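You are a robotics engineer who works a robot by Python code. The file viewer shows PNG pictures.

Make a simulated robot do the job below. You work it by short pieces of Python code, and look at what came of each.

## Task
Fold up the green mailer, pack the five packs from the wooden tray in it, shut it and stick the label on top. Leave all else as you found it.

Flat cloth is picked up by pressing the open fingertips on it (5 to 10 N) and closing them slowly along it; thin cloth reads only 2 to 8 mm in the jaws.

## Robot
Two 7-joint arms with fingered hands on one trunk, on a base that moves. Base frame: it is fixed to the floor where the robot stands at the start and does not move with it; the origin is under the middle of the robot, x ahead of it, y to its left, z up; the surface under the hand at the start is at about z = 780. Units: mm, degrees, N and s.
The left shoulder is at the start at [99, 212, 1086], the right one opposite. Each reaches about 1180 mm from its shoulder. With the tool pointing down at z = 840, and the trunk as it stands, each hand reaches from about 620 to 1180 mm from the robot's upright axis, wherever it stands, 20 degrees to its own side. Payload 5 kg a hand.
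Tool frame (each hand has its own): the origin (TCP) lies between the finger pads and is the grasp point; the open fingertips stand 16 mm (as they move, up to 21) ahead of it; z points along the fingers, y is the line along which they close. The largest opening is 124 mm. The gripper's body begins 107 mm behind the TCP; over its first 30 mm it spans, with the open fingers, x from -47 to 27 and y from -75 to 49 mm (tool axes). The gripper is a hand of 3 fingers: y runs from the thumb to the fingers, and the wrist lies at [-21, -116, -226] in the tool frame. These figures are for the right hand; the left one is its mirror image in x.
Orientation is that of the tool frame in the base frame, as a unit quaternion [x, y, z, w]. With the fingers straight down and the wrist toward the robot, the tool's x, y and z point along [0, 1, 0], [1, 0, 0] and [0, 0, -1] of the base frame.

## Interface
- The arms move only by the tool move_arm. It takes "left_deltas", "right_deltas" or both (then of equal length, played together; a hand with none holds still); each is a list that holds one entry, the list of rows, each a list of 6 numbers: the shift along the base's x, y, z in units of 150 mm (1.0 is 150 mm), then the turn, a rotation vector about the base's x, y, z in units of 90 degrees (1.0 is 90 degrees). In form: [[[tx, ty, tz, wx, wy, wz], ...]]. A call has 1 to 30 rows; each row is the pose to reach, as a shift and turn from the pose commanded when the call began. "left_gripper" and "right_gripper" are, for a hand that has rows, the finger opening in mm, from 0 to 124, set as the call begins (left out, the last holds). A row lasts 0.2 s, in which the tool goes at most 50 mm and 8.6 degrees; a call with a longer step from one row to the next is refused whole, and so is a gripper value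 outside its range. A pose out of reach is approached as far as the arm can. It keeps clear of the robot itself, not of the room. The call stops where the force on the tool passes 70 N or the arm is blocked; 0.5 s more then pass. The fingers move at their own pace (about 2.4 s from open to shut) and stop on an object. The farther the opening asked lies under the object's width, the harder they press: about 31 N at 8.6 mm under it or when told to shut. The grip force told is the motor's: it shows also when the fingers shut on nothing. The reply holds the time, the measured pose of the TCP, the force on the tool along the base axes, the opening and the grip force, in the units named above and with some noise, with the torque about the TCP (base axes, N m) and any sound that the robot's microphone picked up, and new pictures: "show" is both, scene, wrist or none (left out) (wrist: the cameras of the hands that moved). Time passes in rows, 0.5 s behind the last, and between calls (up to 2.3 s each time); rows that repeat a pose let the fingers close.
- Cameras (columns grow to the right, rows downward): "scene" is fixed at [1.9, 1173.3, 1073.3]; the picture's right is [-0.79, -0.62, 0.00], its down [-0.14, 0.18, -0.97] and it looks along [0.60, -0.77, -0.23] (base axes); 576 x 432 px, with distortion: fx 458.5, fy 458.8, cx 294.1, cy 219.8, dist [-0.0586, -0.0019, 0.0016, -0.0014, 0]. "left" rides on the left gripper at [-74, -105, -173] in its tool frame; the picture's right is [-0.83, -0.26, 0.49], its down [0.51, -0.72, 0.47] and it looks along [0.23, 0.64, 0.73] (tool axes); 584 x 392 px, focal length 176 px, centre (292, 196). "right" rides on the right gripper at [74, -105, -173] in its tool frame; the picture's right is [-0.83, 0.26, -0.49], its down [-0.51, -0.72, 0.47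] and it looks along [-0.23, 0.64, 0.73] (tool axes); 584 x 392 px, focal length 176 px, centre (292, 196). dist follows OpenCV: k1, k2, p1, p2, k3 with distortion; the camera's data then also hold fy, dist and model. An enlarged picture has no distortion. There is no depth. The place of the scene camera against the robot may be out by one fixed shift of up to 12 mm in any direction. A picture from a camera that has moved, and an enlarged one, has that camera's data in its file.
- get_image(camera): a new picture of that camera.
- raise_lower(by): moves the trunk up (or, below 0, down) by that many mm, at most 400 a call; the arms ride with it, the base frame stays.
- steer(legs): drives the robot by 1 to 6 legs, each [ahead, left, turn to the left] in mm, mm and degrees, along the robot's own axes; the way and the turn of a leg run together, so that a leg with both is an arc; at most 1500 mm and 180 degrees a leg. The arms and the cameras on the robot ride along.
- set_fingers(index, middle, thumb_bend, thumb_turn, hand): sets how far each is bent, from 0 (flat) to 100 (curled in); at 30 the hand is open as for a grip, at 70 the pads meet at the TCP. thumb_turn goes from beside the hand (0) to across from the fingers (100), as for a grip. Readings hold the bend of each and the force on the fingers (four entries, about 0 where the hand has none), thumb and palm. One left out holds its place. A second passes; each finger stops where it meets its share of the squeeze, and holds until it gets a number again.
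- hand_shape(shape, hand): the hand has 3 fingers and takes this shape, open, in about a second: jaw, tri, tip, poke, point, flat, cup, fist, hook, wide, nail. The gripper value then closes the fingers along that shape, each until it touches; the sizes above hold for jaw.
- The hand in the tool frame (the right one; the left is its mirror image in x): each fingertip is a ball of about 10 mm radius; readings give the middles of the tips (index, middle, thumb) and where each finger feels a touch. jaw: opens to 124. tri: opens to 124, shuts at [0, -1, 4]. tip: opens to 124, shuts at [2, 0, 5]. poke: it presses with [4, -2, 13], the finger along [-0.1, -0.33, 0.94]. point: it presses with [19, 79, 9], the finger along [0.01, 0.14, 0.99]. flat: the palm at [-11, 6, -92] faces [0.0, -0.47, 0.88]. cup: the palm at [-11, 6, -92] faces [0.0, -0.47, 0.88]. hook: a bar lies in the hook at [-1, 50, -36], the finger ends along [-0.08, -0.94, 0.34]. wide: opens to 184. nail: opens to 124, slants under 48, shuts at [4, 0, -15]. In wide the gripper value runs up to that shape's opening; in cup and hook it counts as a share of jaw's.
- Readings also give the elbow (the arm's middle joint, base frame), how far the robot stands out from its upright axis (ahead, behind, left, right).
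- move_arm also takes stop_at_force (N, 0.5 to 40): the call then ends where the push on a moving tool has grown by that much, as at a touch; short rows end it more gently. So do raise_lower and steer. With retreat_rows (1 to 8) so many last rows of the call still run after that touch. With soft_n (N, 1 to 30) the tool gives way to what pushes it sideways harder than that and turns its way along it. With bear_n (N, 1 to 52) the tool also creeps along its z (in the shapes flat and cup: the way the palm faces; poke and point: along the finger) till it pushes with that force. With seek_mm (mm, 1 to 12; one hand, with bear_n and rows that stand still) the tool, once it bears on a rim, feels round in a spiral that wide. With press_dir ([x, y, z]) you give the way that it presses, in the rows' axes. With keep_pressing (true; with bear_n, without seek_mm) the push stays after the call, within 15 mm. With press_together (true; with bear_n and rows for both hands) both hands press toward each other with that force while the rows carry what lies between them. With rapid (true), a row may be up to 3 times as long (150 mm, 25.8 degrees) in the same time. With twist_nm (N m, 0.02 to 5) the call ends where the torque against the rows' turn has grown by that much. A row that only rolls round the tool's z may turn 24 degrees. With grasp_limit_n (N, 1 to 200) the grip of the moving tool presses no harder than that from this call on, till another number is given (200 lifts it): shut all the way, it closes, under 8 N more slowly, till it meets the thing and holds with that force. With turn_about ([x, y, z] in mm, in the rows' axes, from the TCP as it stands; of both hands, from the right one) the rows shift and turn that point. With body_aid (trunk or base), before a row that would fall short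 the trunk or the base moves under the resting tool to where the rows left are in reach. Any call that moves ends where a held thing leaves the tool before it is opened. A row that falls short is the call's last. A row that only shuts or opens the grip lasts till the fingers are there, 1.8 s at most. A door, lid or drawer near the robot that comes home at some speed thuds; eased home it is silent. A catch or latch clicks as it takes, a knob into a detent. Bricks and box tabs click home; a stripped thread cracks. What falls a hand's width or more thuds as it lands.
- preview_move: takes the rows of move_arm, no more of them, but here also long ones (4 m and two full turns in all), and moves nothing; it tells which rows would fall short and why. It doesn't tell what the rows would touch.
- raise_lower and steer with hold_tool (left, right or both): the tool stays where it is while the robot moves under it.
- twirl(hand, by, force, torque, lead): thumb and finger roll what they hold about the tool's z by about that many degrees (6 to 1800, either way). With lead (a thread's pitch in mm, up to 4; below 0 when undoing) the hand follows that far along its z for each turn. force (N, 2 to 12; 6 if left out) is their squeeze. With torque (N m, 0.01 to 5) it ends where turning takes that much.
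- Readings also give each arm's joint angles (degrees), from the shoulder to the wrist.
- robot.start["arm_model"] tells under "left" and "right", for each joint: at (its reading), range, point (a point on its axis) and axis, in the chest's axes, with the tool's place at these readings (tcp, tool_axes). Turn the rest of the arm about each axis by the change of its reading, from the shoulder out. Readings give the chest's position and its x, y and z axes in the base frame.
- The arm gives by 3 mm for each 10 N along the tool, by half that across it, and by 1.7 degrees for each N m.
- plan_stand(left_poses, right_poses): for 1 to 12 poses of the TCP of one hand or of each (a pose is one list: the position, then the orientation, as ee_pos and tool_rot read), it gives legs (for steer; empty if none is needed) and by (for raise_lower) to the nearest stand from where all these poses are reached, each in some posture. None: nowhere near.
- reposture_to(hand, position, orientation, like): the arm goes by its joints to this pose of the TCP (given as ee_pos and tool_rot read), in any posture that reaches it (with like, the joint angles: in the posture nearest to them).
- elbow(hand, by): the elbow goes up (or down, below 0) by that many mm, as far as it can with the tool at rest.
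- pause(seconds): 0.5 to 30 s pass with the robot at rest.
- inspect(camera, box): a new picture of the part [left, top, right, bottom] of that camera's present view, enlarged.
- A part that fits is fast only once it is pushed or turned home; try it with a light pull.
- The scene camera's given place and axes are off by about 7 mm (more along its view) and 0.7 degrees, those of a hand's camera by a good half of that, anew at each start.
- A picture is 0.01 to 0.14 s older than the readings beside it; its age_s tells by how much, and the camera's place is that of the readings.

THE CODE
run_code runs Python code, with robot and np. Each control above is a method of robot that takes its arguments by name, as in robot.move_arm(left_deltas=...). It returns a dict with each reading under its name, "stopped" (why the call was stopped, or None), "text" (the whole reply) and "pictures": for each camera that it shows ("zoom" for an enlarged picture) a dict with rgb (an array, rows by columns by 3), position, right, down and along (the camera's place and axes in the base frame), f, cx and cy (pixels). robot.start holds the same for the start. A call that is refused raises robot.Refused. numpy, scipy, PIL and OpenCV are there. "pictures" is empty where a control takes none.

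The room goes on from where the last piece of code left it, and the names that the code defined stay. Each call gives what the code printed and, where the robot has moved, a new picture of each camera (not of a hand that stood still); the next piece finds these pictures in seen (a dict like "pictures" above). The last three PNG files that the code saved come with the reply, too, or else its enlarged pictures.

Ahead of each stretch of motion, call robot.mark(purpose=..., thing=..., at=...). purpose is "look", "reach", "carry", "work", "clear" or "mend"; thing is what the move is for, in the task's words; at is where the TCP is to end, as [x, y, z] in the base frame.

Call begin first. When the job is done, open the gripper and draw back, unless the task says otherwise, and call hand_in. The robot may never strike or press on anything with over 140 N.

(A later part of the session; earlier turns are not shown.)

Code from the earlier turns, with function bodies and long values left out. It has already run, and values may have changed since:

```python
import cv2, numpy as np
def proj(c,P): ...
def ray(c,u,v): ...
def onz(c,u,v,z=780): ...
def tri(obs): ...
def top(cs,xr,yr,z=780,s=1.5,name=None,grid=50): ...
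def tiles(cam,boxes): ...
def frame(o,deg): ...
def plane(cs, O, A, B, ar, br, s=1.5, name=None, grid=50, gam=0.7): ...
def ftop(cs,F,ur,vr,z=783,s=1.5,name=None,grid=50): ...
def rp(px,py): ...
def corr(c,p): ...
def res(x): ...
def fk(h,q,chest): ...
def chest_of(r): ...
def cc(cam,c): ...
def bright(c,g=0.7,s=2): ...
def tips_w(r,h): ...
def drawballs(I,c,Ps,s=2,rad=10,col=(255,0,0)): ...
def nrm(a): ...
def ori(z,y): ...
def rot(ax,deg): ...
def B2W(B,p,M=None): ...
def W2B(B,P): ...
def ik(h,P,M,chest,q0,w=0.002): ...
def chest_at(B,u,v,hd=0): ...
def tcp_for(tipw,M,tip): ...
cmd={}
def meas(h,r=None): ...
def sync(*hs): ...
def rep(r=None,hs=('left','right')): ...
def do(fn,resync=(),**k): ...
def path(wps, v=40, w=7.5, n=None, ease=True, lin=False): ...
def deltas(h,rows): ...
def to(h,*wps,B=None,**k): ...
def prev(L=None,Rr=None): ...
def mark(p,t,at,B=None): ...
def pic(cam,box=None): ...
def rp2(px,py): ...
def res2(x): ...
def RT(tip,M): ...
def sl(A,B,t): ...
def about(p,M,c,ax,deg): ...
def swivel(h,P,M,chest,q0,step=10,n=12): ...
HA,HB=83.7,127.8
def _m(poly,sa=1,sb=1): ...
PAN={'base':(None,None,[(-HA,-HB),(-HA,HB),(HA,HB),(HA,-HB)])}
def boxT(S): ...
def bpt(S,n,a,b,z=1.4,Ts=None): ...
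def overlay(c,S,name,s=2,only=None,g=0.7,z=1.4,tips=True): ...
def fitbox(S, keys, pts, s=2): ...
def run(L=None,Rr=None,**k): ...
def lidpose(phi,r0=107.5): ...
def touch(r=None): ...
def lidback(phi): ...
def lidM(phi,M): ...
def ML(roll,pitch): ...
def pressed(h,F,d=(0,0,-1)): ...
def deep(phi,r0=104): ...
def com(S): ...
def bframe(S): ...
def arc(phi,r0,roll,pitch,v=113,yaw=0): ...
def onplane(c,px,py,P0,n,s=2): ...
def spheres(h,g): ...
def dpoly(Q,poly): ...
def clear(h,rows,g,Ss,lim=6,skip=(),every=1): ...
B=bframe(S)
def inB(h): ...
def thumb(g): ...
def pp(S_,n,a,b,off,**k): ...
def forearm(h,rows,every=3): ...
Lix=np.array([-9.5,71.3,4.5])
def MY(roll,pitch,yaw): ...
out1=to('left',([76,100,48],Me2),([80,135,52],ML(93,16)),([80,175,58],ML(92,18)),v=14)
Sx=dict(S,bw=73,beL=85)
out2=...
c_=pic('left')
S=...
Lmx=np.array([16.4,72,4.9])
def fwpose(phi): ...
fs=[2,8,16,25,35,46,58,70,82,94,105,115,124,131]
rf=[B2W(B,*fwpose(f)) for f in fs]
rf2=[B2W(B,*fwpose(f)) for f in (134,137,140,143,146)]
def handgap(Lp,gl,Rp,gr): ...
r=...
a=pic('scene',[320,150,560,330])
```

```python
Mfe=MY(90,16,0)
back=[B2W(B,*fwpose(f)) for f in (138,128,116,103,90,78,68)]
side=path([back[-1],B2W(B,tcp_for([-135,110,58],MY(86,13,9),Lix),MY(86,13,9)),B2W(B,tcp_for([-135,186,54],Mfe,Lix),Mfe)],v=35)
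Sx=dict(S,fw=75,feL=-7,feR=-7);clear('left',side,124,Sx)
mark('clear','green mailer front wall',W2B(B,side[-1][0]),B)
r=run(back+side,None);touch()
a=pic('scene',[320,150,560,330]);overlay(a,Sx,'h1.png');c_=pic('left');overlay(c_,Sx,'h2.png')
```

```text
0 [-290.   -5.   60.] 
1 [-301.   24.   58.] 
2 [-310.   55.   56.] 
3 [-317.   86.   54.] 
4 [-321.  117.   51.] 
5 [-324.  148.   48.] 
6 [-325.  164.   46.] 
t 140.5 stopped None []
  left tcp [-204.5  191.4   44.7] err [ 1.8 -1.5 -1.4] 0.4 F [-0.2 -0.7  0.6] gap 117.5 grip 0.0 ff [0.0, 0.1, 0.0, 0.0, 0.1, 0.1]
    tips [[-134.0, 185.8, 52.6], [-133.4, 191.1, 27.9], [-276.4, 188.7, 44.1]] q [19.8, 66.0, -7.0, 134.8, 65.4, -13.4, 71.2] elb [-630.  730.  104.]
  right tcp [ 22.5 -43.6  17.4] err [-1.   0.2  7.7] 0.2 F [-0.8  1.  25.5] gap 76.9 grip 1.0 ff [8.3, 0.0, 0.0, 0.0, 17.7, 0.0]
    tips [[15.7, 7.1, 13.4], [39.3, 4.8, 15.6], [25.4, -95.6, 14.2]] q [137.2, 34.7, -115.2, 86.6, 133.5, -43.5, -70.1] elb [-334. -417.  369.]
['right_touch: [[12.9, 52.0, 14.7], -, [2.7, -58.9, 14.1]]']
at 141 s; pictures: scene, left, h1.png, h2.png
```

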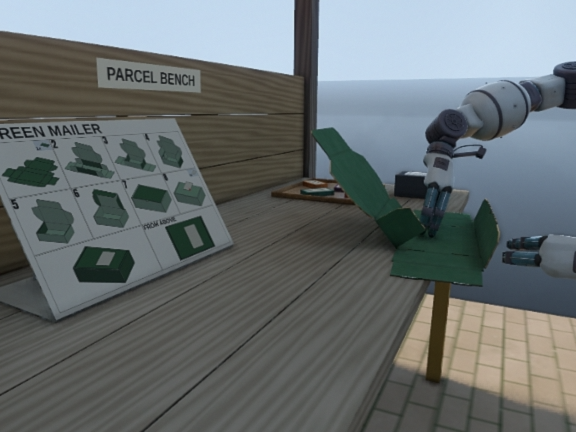

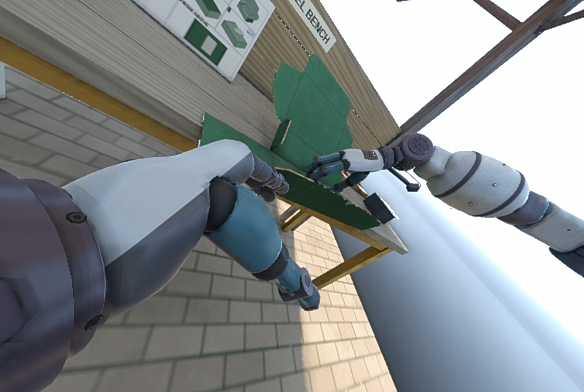

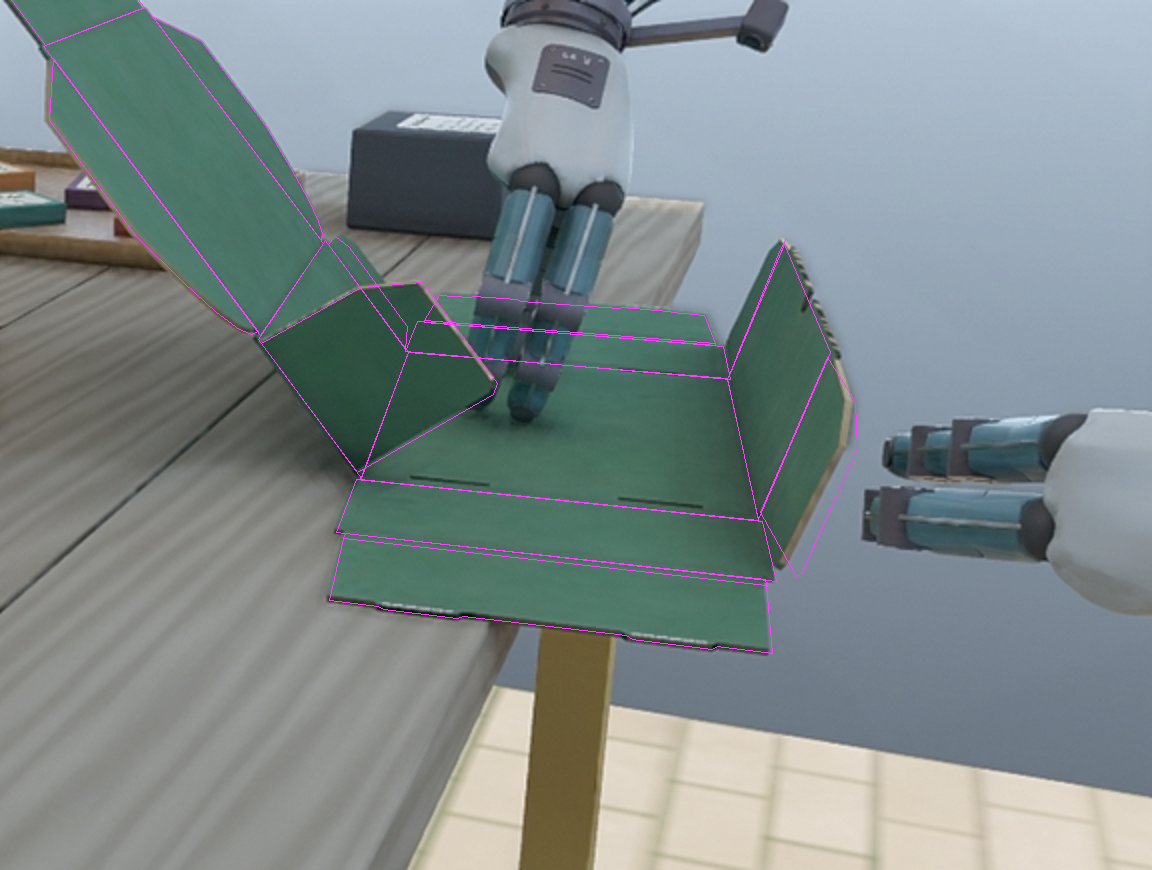

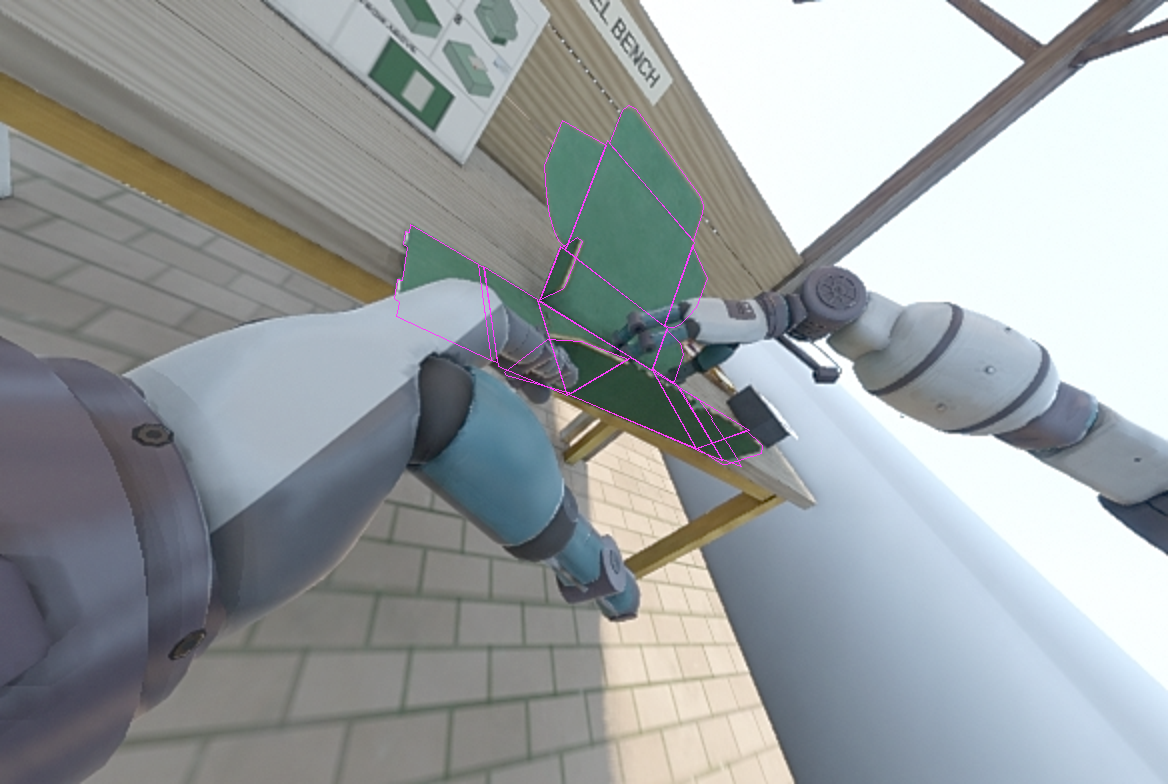

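```python
def contact(h,S_,n,a_,b_,M,ref,g,side=-1,pre='imt',extra=0):
    T=boxT(S_)[n];Rp=B[1].T@T[:3,:3];c=W2B(B,bpt(S_,n,a_,b_));nn=side*Rp[:,2]
    nm,P,rr=spheres(h,g);k=np.array([x[0] in pre and x[1] in 'TDIP' for x in nm]);P=P[k];rr=rr[k]
    p=c-M@np.asarray(ref,float)+40*nn
    for it in range(200):
        Q=(p+P@M.T-c)@Rp+[a_,b_,0];d=(np.hypot(dpoly(Q[:,:2],PAN[n][2]),Q[:,2])-1.4-rr).min()
        if d<0.1: break
        p=p-nn*d
    return p-nn*extra,M
def fmid(h,g): return np.array([4 if h=='left' else -4,g/2+10,5.])
S.update(fw=75,feL=-3,feR=-3)
seq=[(76,0,60),(81,10,60),(85,26,60),(87,45,60),(87,64,59),(86,83,58),(85,101,57),(84,116,56),(83,126,55)]
SS=[dict(S,fw=f,feL=e) for f,e,_ in seq]
r2=[B2W(B,*contact('left',s_,'feL',-HA-42,124.5+re,Mfe,fmid('left',90),90,pre='im')) for s_,(f,e,re) in zip(SS,seq)]
r2=path([cmd['left'],r2[0]],n=4,ease=False)+r2[1:]
Me2=ML(90,14);S150=dict(S,fw=87,feL=153)
r3=path([r2[-1],B2W(B,*contact('left',S150,'feL',-HA-42,124.5+54,Me2,fmid('left',26),26,pre='im'))],n=6)
clear('left',r2[3:]+r3[-1:],[90]*9+[26],SS+[S150],lim=4);forearm('left',r2+r3,4)
```

```text
0 [-288.  164.   42.] feL:mD+0o
1 [-272.  168.   47.] feL:mD+0o
2 [-247.  168.   50.] feL:mD+0o
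3 [-226.  163.   50.] feL:iT-0o
4 [-210.  151.   51.] feL:iT-0o
5 [-200.  135.   52.] feL:iT-0o
6 [-196.  118.   54.] feL:iT-0o
7 [-197.  102.   54.] feL:iT-0o
8 [-201.   92.   55.] feL:iT+0o
9 [-180.   74.   50.] fw:tT-1o feL:iT+0o
  forearm 0 302 0.0 [22, 67, -9, 134, 67, -13, 70] [-802, 649, 109]
  forearm 4 260 0.0 [32, 65, -16, 129, 74, -15, 65] [-767, 643, 96]
  forearm 8 194 0.0 [47, 55, -22, 122, 70, -24, 66] [-701, 595, 30]
  forearm 12 193 0.0 [49, 48, -23, 123, 60, -30, 72] [-684, 557, -11]
  forearm 16 174 0.0 [51, 45, -25, 121, 60, -29, 71] [-669, 539, -24]
  forearm 17 172 0.0 [51, 45, -25, 120, 60, -29, 71] [-667, 537, -26]
at 141 s; pictures: none, as the robot has not moved
```

```python
mark('work','green mailer left front ear',W2B(B,r3[-1][0]),B)
r=run(r2,None,lg=90,quiet=True);rep(r,('left',));touch()
if not r['stopped']:
    r=run(r3+[r3[-1]]*4,None,lg=26);touch()
a=pic('scene',[320,150,560,330]);overlay(a,S150,'h1.png');c_=pic('left');overlay(c_,S150,'h2.png')
```

```text
t 143.8 stopped None []
  left tcp [-90.3 106.4  50.7] err [ 1.4 -0.4 -4. ] 0.5 F [-0.9  0.7  0.3] gap 90.8 grip 0.1 ff [0.7, 0.0, 0.0, 0.0, 0.0, 0.0]
    tips [[-35.5, 99.7, 57.0], [-36.7, 106.2, 33.8], [-146.2, 102.5, 49.2]] q [49.3, 49.3, -24.7, 123.2, 59.1, -28.6, 73.7] elb [-510.  633.    0.]
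['left_touch: [[-9.9, 50.4, 13.2], -, -]', 'right_touch: [[13.0, 53.1, 15.2], -, [2.9, -57.8, 15.7]]']
t 146.3 stopped None []
  left tcp [-71.4  85.5  48. ] err [ 1.8 -0.5 -2.3] 0.6 F [-2.5 -0.2  0.3] gap 46.0 grip 9.8 ff [0.7, 0.0, 0.1, 0.0, 3.2, 0.0]
    tips [[-31.1, 78.7, 54.3], [-35.2, 85.4, 32.1], [-92.9, 83.4, 48.4]] q [51.7, 45.6, -26.6, 120.2, 58.8, -28.3, 72.7] elb [-496.  610.  -19.]
  right tcp [ 22.5 -43.7  17.4] err [-1.   0.1  7.7] 0.2 F [-1.   0.9 25.8] gap 76.9 grip 0.5 ff [8.4, 0.0, 0.1, 0.0, 17.3, 0.0]
    tips [[15.6, 7.0, 13.4], [39.3, 4.8, 15.6], [25.3, -95.7, 14.2]] q [137.3, 34.7, -115.1, 86.6, 133.6, -43.6, -70.1] elb [-334. -417.  369.]
['left_touch: [[-9.5, 32.2, 11.2], -, [-1.2, -11.5, 2.8]]', 'right_touch: [[13.3, 53.0, 14.8], -, [3.1, -57.3, 15.0]]']
at 146 s; pictures: scene, left, h1.png, h2.png
```

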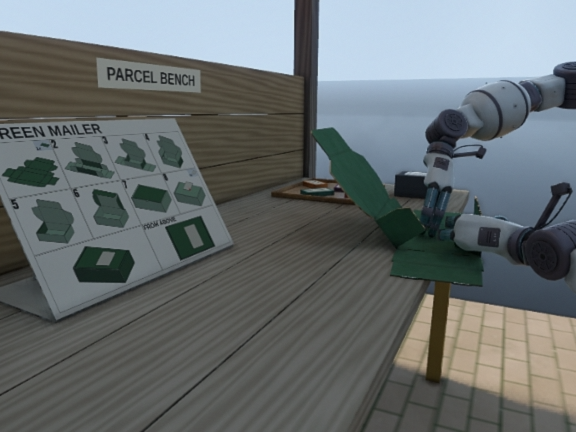

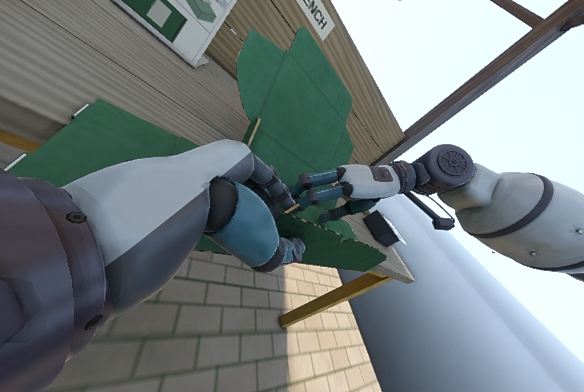

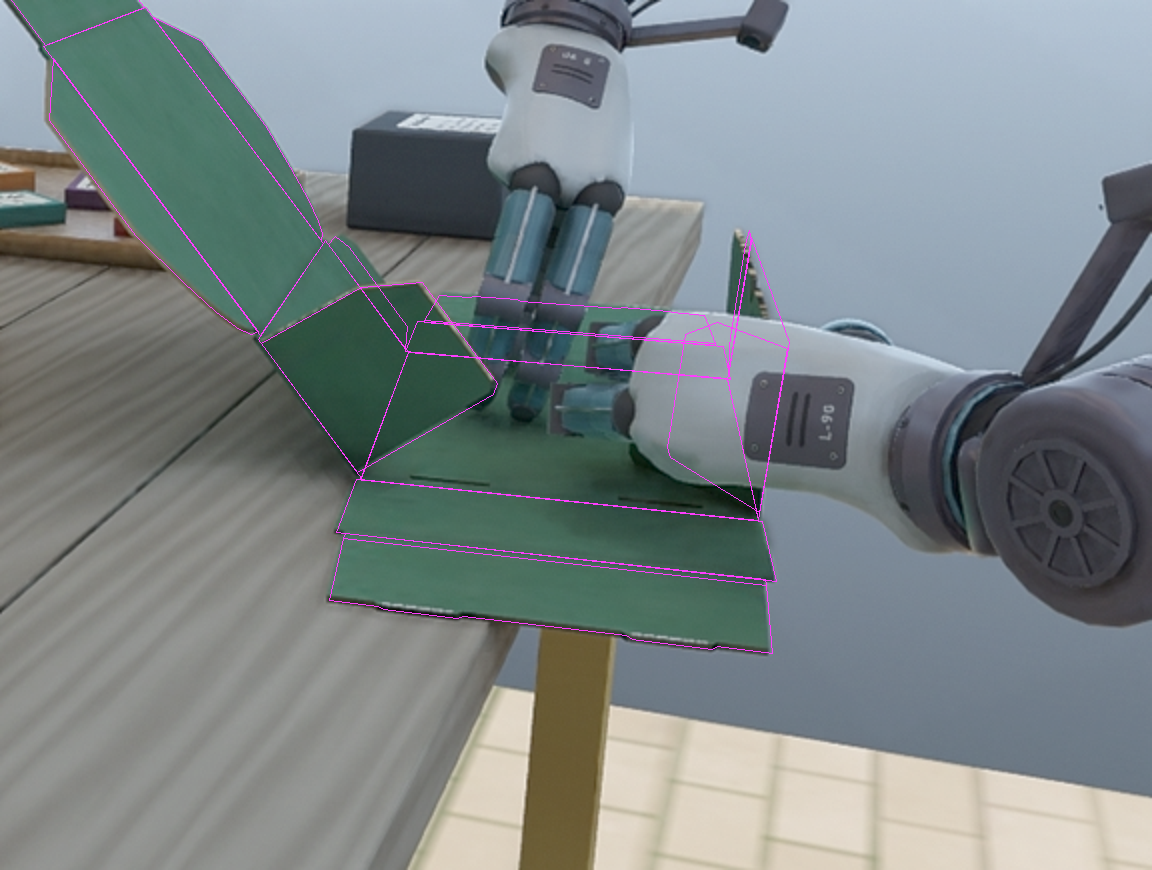

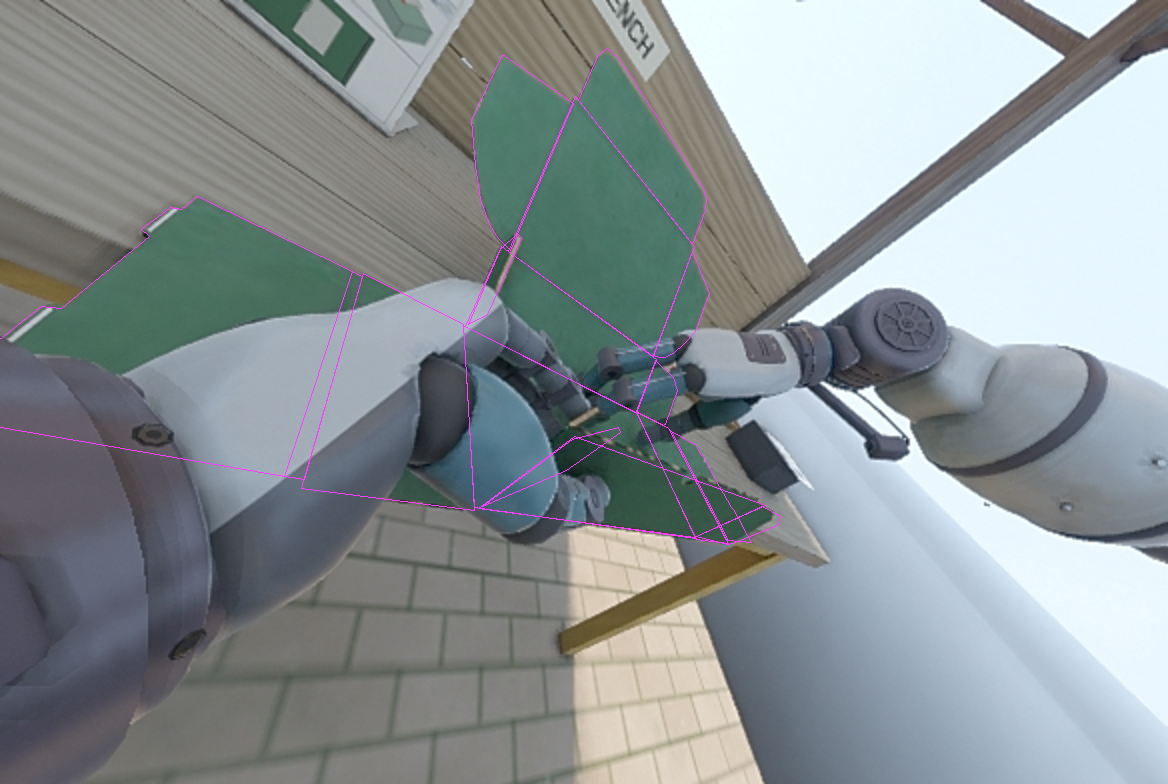

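```python
r=do(robot.pause,seconds=0.8);rep(r,('left',));touch()
c_=pic('left',[220,150,400,280]);overlay(c_,dict(S150,fw=90),'h2.png')
```

```text
t 147.2 stopped None []
  left tcp [-72.   85.6  48.3] err [ 1.3 -0.4 -2. ] 0.6 F [-3.5  0.   1.3] gap 41.6 grip 10.0 ff [1.2, 0.5, 0.0, 0.0, 5.9, 0.1]
    tips [[-35.2, 79.6, 54.8], [-39.9, 85.5, 32.2], [-91.8, 84.3, 47.7]] q [51.7, 45.6, -26.6, 120.2, 58.8, -28.3, 72.7] elb [-496.  610.  -19.]
['left_touch: [[-10.5, 30.4, 8.9], [10.1, 28.6, 14.9], [0.0, -10.9, 3.0]]', 'right_touch: [[13.8, 53.7, 14.9], -, [3.0, -57.5, 15.6]]']
at 147 s; pictures: scene, h2.png
```

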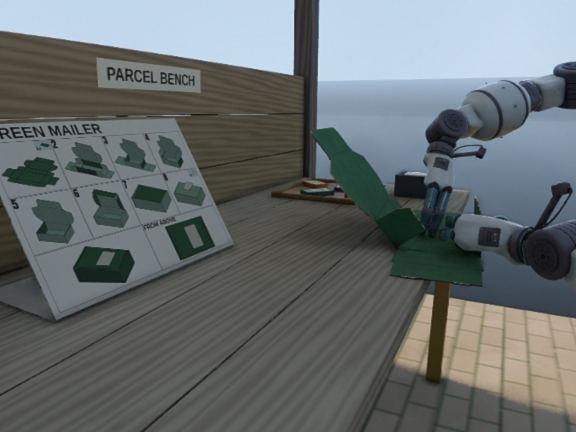

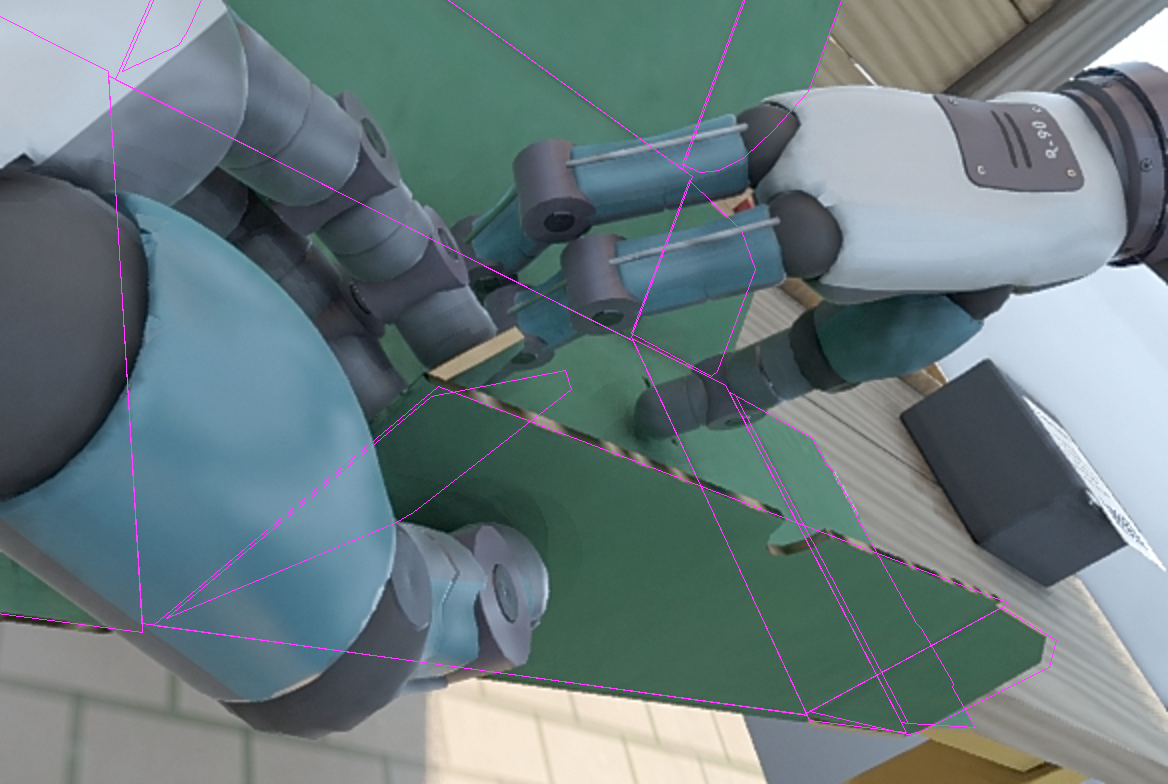

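```python
Sx=dict(S,fw=75,feL=72)
out1=to('left',([-78,104,50],Me2),([-88,140,55],ML(90,16)),([-88,185,64],ML(88,16)),v=14)
Ml=ML(75,14);fm=fmid('left',124)
w1=[(tcp_for([70,222,120],ML(82,15),fm),ML(82,15)),(tcp_for([205,222,118],Ml,fm),Ml),(tcp_for([214,168,116],Ml,fm),Ml)]
go1=path([out1[-1]]+[B2W(B,*x) for x in w1],v=40)
lift=[B2W(B,*contact('left',dict(Sx,bw=f),'dL',HA+160,167,Ml,fm,124,pre='im')) for f in (52,58,64,69,73,75,76)]
clear('left',go1,124,Sx);clear('left',lift,124,[dict(Sx,bw=f) for f in (52,58,64,69,73,75,76)]);forearm('left',out1+go1+lift,5);prev(out1+go1+lift)
```

```text
0 [-197.  179.   79.] 
1 [-174.  196.  106.] 
2 [-145.  211.  128.] 
3 [-108.  223.  136.] 
4 [-69. 231. 139.] 
5 [-30. 235. 140.] 
6 [ 10. 234. 141.] 
7 [ 26. 201. 140.] 
8 [ 27. 181. 139.] dL:iD+3o
0 [ 15. 178. 135.] dL:iD-0o
1 [  2. 177. 148.] dL:iD+0o
2 [-13. 175. 159.] dL:iD+0o
3 [-27. 173. 167.] dL:iD+0o
4 [-38. 172. 172.] dL:iD-0o
5 [-44. 171. 174.] dL:iD+0o
6 [-47. 171. 175.] dL:iD-0o
  forearm 0 174 0.0 [51, 47, -26, 121, 60, -27, 72] [-668, 550, -14]
  forearm 5 200 0.0 [46, 55, -21, 123, 70, -25, 67] [-704, 597, 32]
  forearm 10 203 0.0 [50, 59, -17, 119, 84, -30, 64] [-693, 619, 69]
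  forearm 15 139 0.0 [76, 45, -23, 91, 87, -50, 60] [-538, 538, 56]
  forearm 20 157 0.0 [76, 44, -25, 98, 79, -49, 71] [-534, 531, 51]
  forearm 24 186 0.0 [74, 46, -24, 104, 78, -49, 76] [-552, 548, 56]
every row is in reach
left fingertips at the last pose, as now bent (base frame): [[420.0, 363.0, 950.0], [408.0, 364.0, 930.0], [367.0, 344.0, 958.0]]
at 147 s; pictures: scene
```

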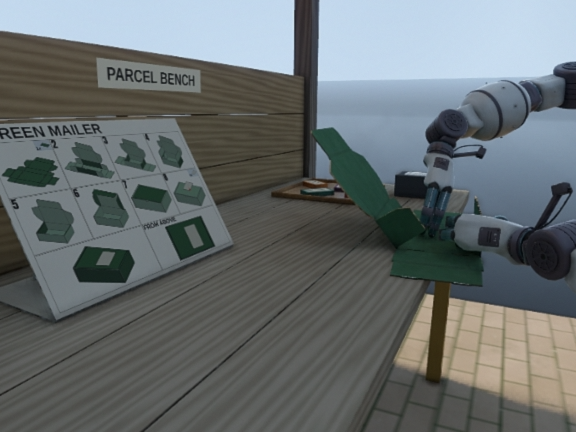

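```python
mark('clear','green mailer left front ear',[-88,185,64],B)
r=run(out1,None,lg=124,quiet=True)
ease=[B2W(B,*contact('left',dict(Sx,bw=f),'dL',HA+160,167,Ml,fm,124,pre='im')) for f in (75,73,71,69,66)]
mark('work','green mailer back wall',W2B(B,lift[-1][0]),B)
r=run(go1+lift+ease,None);touch()
Sx=dict(S,fw=75,feL=72,bw=72);a=pic('scene',[300,80,576,310]);overlay(a,Sx,'h1.png');c_=pic('left');overlay(c_,Sx,'h2.png')
```

```text
t 153.8 stopped None []
  left tcp [100.8 166.7 159.2] err [ 1.7  0.3 -2.8] 0.5 F [ 1.   0.1 -0.4] gap 118.4 grip 0.0 ff [0.0, 0.1, 0.0, 0.0, 0.1, 0.1]
    tips [[169.7, 164.4, 147.1], [165.7, 169.3, 124.8], [32.1, 161.4, 177.1]] q [78.9, 47.9, -32.0, 98.5, 82.8, -44.2, 72.4] elb [-369.  604.   84.]
  right tcp [ 22.6 -43.6  17.4] err [-0.9  0.1  7.7] 0.2 F [-1.7  0.1 25.9] gap 76.9 grip 0.9 ff [8.7, 0.0, 0.0, 0.0, 17.1, 0.0]
    tips [[15.7, 7.1, 13.4], [39.3, 4.8, 15.6], [25.6, -95.6, 14.3]] q [137.2, 34.7, -115.1, 86.6, 133.6, -43.6, -70.2] elb [-334. -417.  369.]
['right_touch: [[13.1, 53.1, 15.7], -, [3.6, -58.4, 15.4]]']
at 154 s; pictures: scene, left, h1.png, h2.png
```

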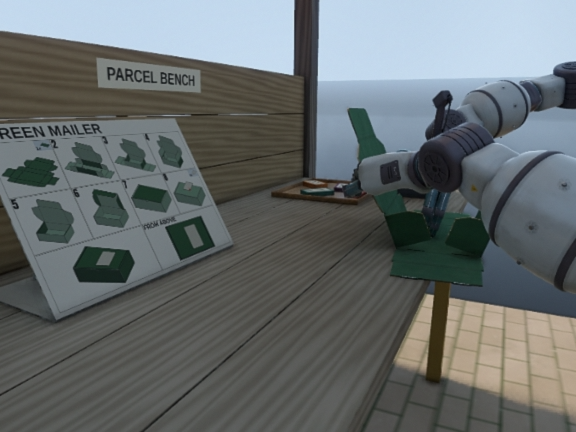

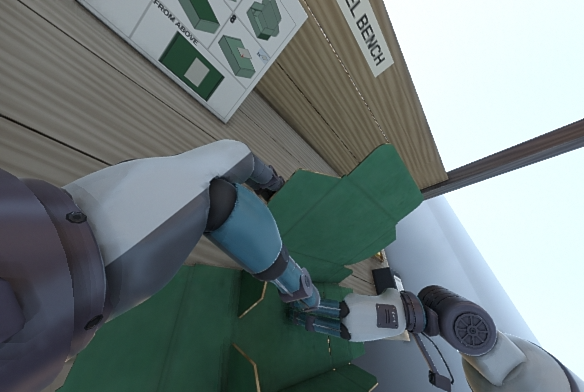

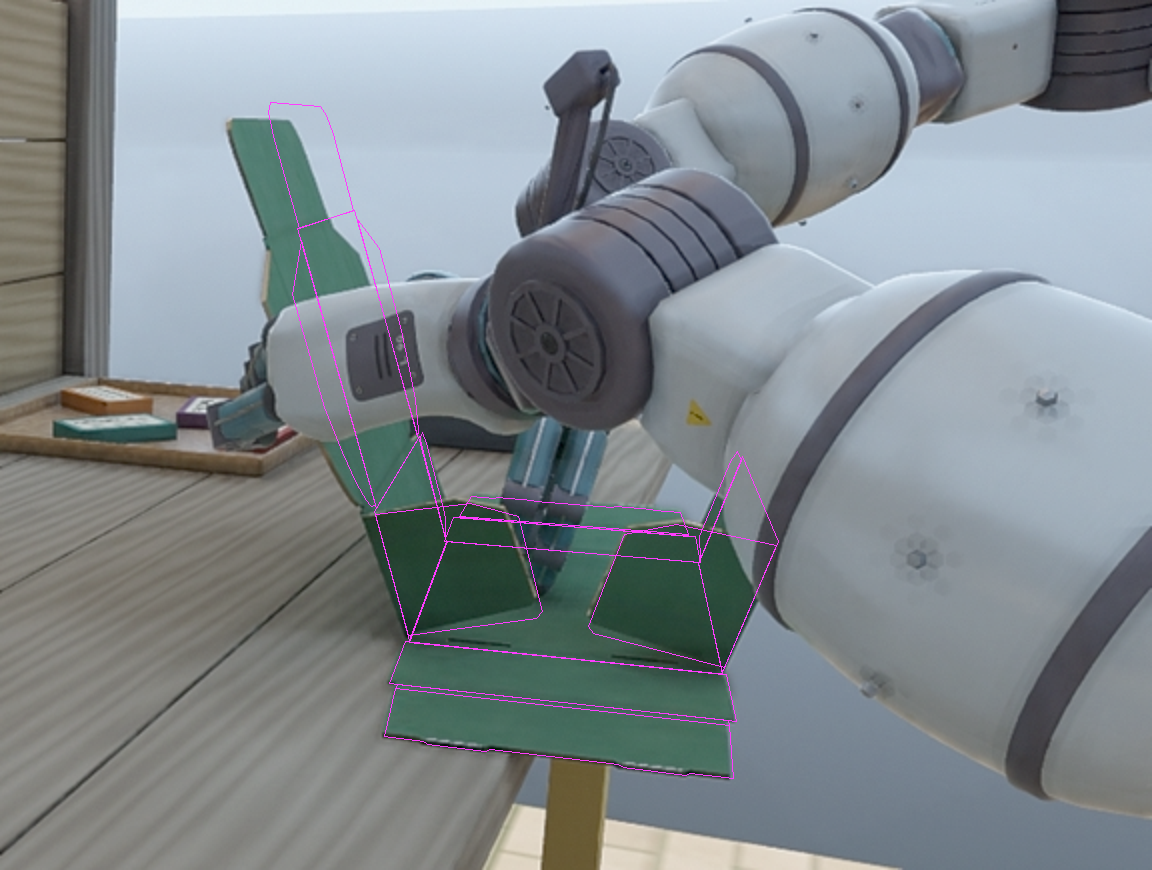

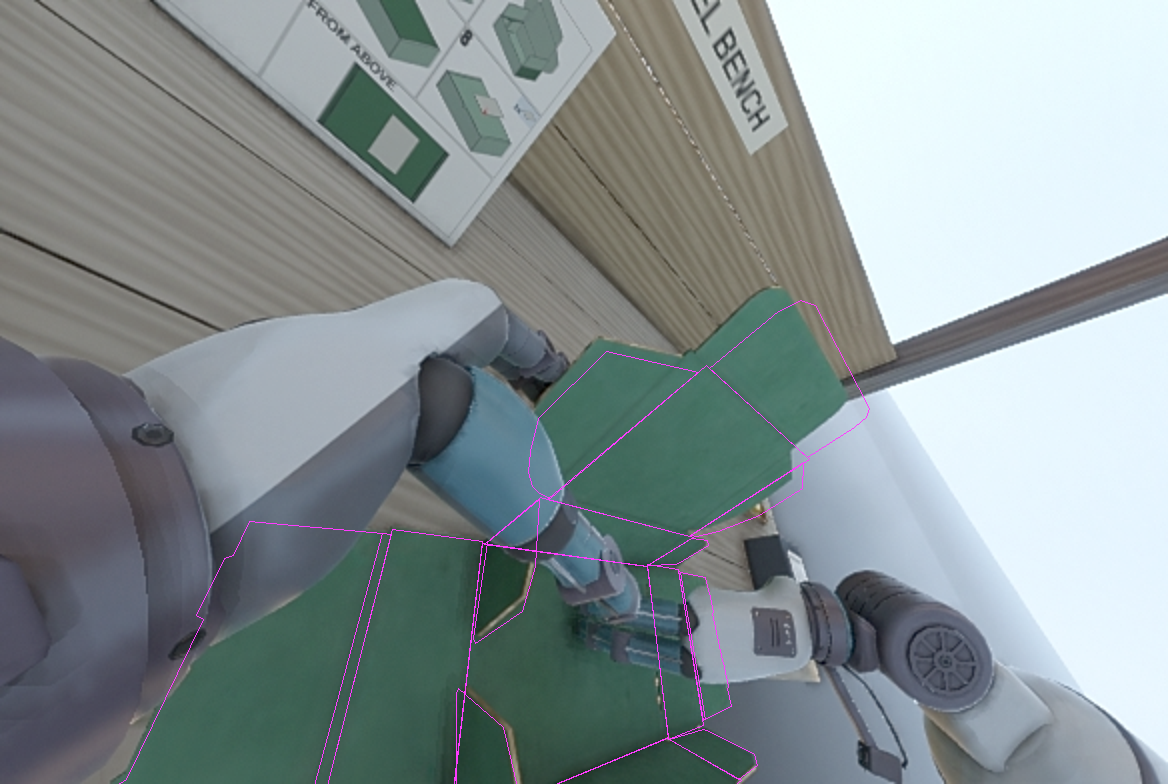

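```python
S.update(fw=74,feL=78,bw=67,beL=77,lid=0)
G=100;ix=np.array([-9,G/2+10,4.5])
def wingpose(psi,th,a_,roll,pitch,yaw,b_=272,g=G):
    S_=dict(S,oL=psi,sL=th/2,iL=th/2)
    return contact('left',S_,'iL',a_,b_,MY(roll,pitch,yaw),fmid('left',g),g,pre='im'),S_
seq=[(0,0,-42,122,-14,14),(4,4,-42,122,-14,14),(10,9,-41,123,-13,14),(18,13,-39,124,-11,13),(28,13,-36,126,-8,12),(39,11,-31,129,-4,11),(50,10,-25,133,1,9),(61,10,-18,138,6,7),(71,10,-11,143,11,5),(80,11,-5,148,16,3),(87,13,0,152,21,2),(89,22,4,156,26,1),(89,33,8,160,31,0),(89,43,10,163,36,0),(89,50,12,165,40,0)]
WP=[wingpose(*x) for x in seq];rw=[B2W(B,*w_[0]) for w_ in WP]
p0_,M0_=WP[0][0]
fm=fmid('left',G)
w1=[(tcp_for([166,222,135],Ml,fm),Ml),(tcp_for([0,300,100],MY(92,10,4),fm),MY(92,10,4)),(tcp_for([-70,335,20],MY(110,-4,10),fm),MY(110,-4,10)),(p0_+[-8,48,-28],M0_),(p0_+[0,0,-9],M0_)]
go=to('left',*w1,v=40)
clear('left',go,G,S,lim=8);clear('left',rw,G,[w_[1] for w_ in WP],lim=8);forearm('left',go+rw,4);prev(go+rw)
```

```text
0 [-15. 193. 161.] dL:iT+4o
1 [-15. 231. 155.] 
2 [-48. 246. 145.] 
3 [-84. 257. 137.] 
4 [-120.  268.  129.] 
5 [-155.  278.  119.] 
6 [-189.  287.  105.] 
7 [-218.  295.   83.] 
8 [-242.  302.   55.] 
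9 [-260.  307.   21.] 
10 [-261.  307.  -14.] 
11 [-251.  301.  -51.] 
12 [-235.  290.  -77.] 
13 [-223.  258.  -68.] 
14 [-220.  241.  -59.] 
0 [-220.  241.  -50.] iL:iD+0o
1 [-220.  243.  -34.] iL:iT-0o
2 [-219.  244.  -13.] iL:iT+0o
3 [-217.  241.   12.] iL:iT-0o
4 [-212.  234.   34.] iL:iT-0o
5 [-205.  224.   54.] iL:iT-0o
6 [-195.  211.   72.] iL:iT+0o
7 [-183.  195.   86.] iL:iT-0o
8 [-171.  178.   94.] iL:iT+0o
9 [-158.  161.   99.] iL:iT+0o
10 [-148.  148.  101.] iL:iT+0o
11 [-139.  138.  100.] iL:iT-0o
12 [-130.  133.   98.] iL:mT+0o
13 [-124.  128.   95.] iL:mT+0o
14 [-120.  126.   93.] iL:mT+0o
  forearm 0 168 0.0 [78, 49, -31, 97, 85, -44, 70] [-544, 560, 83]
  forearm 4 174 0.0 [53, 57, -13, 109, 98, -33, 51] [-680, 611, 62]
  forearm 8 240 0.0 [20, 50, 7, 115, 140, -24, -9] [-840, 579, 1]
  forearm 12 271 0.0 [28, 16, 12, 92, 148, -53, -47] [-818, 351, -152]
  forearm 16 237 0.0 [29, 15, 9, 99, 146, -46, -46] [-812, 338, -157]
  forearm 20 179 0.0 [32, 24, 5, 108, 139, -37, -41] [-781, 413, -130]
  forearm 24 89 0.0 [49, 33, -6, 103, 128, -46, -43] [-660, 469, -78]
  forearm 28 92 0.0 [65, 36, -16, 97, 117, -58, -48] [-568, 486, -20]
  forearm 29 103 0.0 [68, 37, -18, 96, 115, -59, -48] [-556, 491, -8]
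every row is in reach
left fingertips at the last pose, as now bent (base frame): [[350.0, 251.0, 920.0], [372.0, 261.0, 918.0], [290.0, 326.0, 817.0]]
at 154 s; pictures: scene
```

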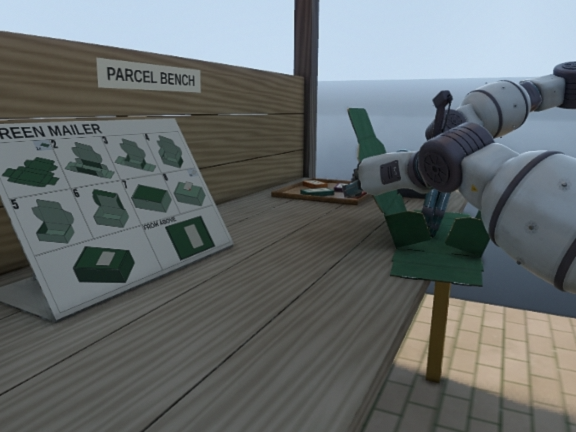

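```python
mark('reach','green mailer left side wall',W2B(B,go[-1][0]),B)
r=run(go,None,lg=G,quiet=True);rep(r,('left',))
if not r['stopped']:
    mark('work','green mailer left side wall',W2B(B,rw[10][0]),B)
    r=run(rw[:11],None);touch()
a=pic('scene',[300,100,576,310]);overlay(a,dict(WP[10][1],beL=88,feL=88),'h1.png');c_=pic('left');overlay(c_,dict(WP[10][1],beL=88,feL=88),'h2.png')
```

```text
t 157.4 stopped None []
  left tcp [-91.3 255.8 -61.2] err [ 1.6 -1.4 -2.6] 0.4 F [-0.3  0.7  0.1] gap 100.0 grip 0.1 ff [0.0, 0.0, 0.0, 0.0, 0.0, 0.0]
    tips [[-47.4, 271.3, -22.9], [-33.9, 270.0, -41.9], [-138.4, 233.3, -91.8]] q [30.0, 9.3, 13.2, 95.1, 138.4, -51.5, -42.9] elb [-665.  383. -166.]
t 160.0 stopped None []
  left tcp [-31.9 154.8  98. ] err [ 0.6 -0.5 -2.8] 0.6 F [-0.4 -0.3  0.1] gap 99.8 grip 0.0 ff [0.8, 0.0, 0.0, 0.0, 0.0, 0.1]
    tips [[-9.5, 130.4, 149.8], [10.9, 135.6, 138.9], [-60.9, 170.3, 47.2]] q [52.8, 29.8, -4.6, 102.1, 118.7, -51.5, -40.8] elb [-477.  512.  -82.]
  right tcp [ 22.5 -43.6  17.3] err [-1.   0.2  7.6] 0.2 F [-0.2  0.8 25.4] gap 76.9 grip 1.0 ff [8.5, 0.0, 0.1, 0.1, 16.8, 0.1]
    tips [[15.6, 7.1, 13.3], [39.2, 4.9, 15.5], [25.5, -95.6, 14.2]] q [137.2, 34.7, -115.1, 86.5, 133.6, -43.6, -70.2] elb [-334. -417.  369.]
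['left_touch: [[-14.7, 66.8, 15.2], -, -]', 'right_touch: [[13.4, 53.1, 14.9], -, [2.5, -57.2, 14.6]]']
at 160 s; pictures: scene, left, h1.png, h2.png
```

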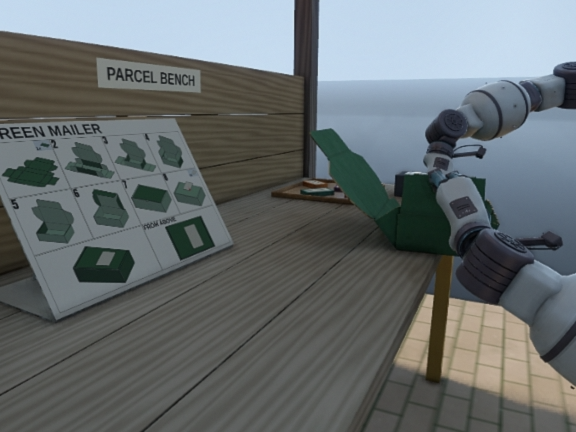

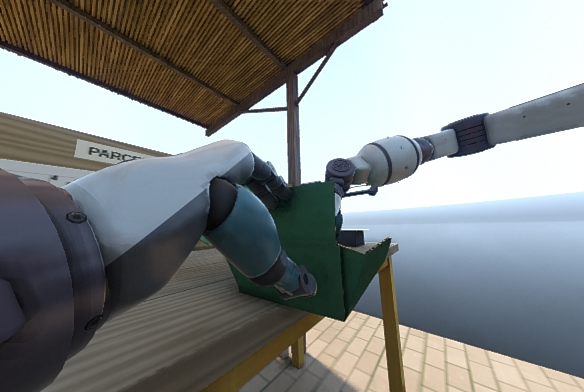

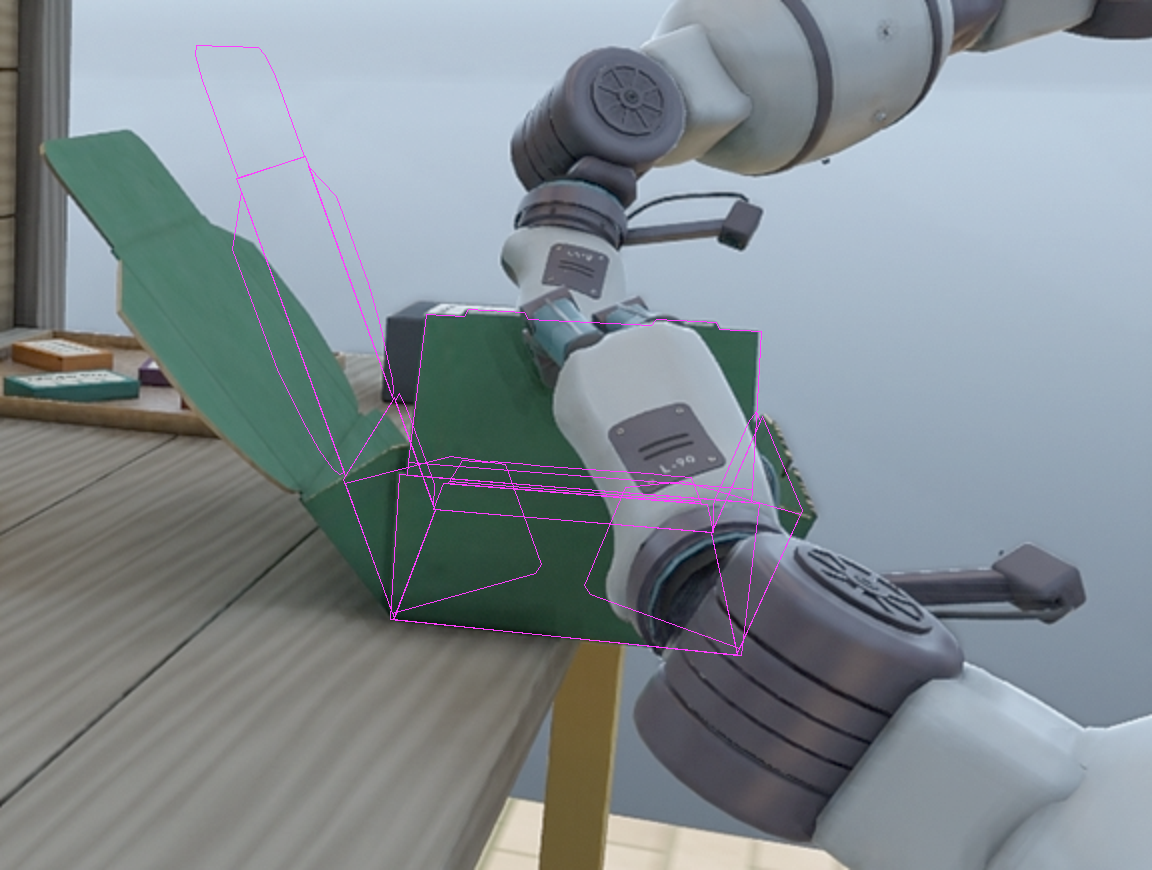

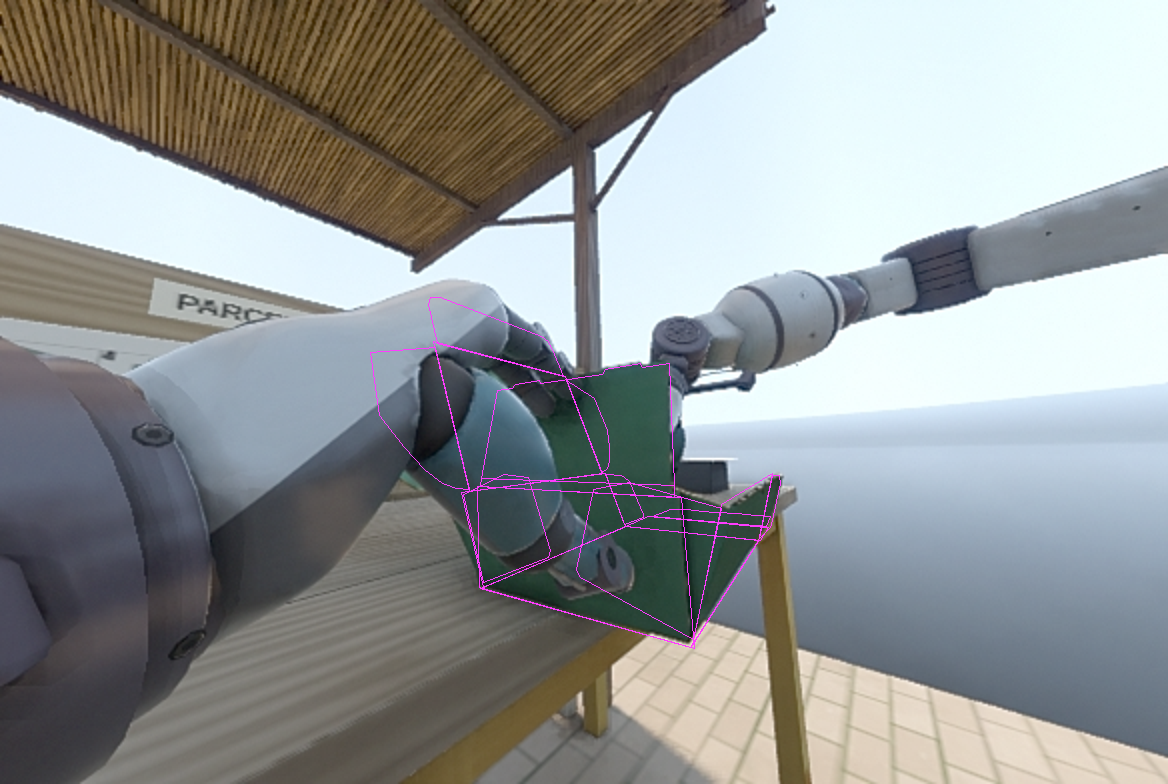

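```python
S.update(bw=50,fw=71)
seq=[(89,22,4,156,26,1),(89,32,8,160,31,0),(89,41,11,163,36,0),(89,47,13,165,39,0)]
WP=[wingpose(*x,b_=270) for x in seq];rw=[B2W(B,*w_[0]) for w_ in WP]
mark('work','green mailer left inner wall',WP[-1][0][0],B)
r=run(rw+rw[-1:],None);touch()
Sx=dict(WP[-1][1],beL=103,feL=100)
a=pic('scene',[330,150,540,290]);overlay(a,Sx,'h1.png');c_=pic('left',[180,130,420,340]);overlay(c_,Sx,'h2.png');b=pic('right',[200,60,440,280]);bright(b).save('h3.png')
```

```text
t 161.5 stopped None []
  left tcp [ -6.2 133.4  91. ] err [ 0.2 -0.1 -2. ] 0.4 F [-1.6  2.   2. ] gap 98.4 grip 0.2 ff [0.0, 2.2, 0.1, 0.0, 0.1, 0.0]
    tips [[0.4, 91.8, 134.2], [24.3, 96.0, 130.2], [-21.7, 167.7, 43.7]] q [65.7, 33.6, -14.0, 96.1, 112.1, -62.1, -47.0] elb [-399.  522.  -27.]
  right tcp [ 22.5 -43.6  17.3] err [-1.   0.2  7.6] 0.2 F [-1.3  0.5 27. ] gap 76.9 grip 0.5 ff [8.6, 0.1, 0.0, 0.1, 17.4, 0.0]
    tips [[15.6, 7.1, 13.3], [39.2, 4.9, 15.5], [25.5, -95.6, 14.2]] q [137.2, 34.8, -115.1, 86.6, 133.6, -43.6, -70.2] elb [-335. -418.  368.]
['left_touch: [-, [10.6, 59.6, 16.4], -]', 'right_touch: [[12.6, 52.8, 14.5], -, [1.9, -57.2, 14.9]]']
at 161 s; pictures: scene, left, h1.png, h2.png, h3.png
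```

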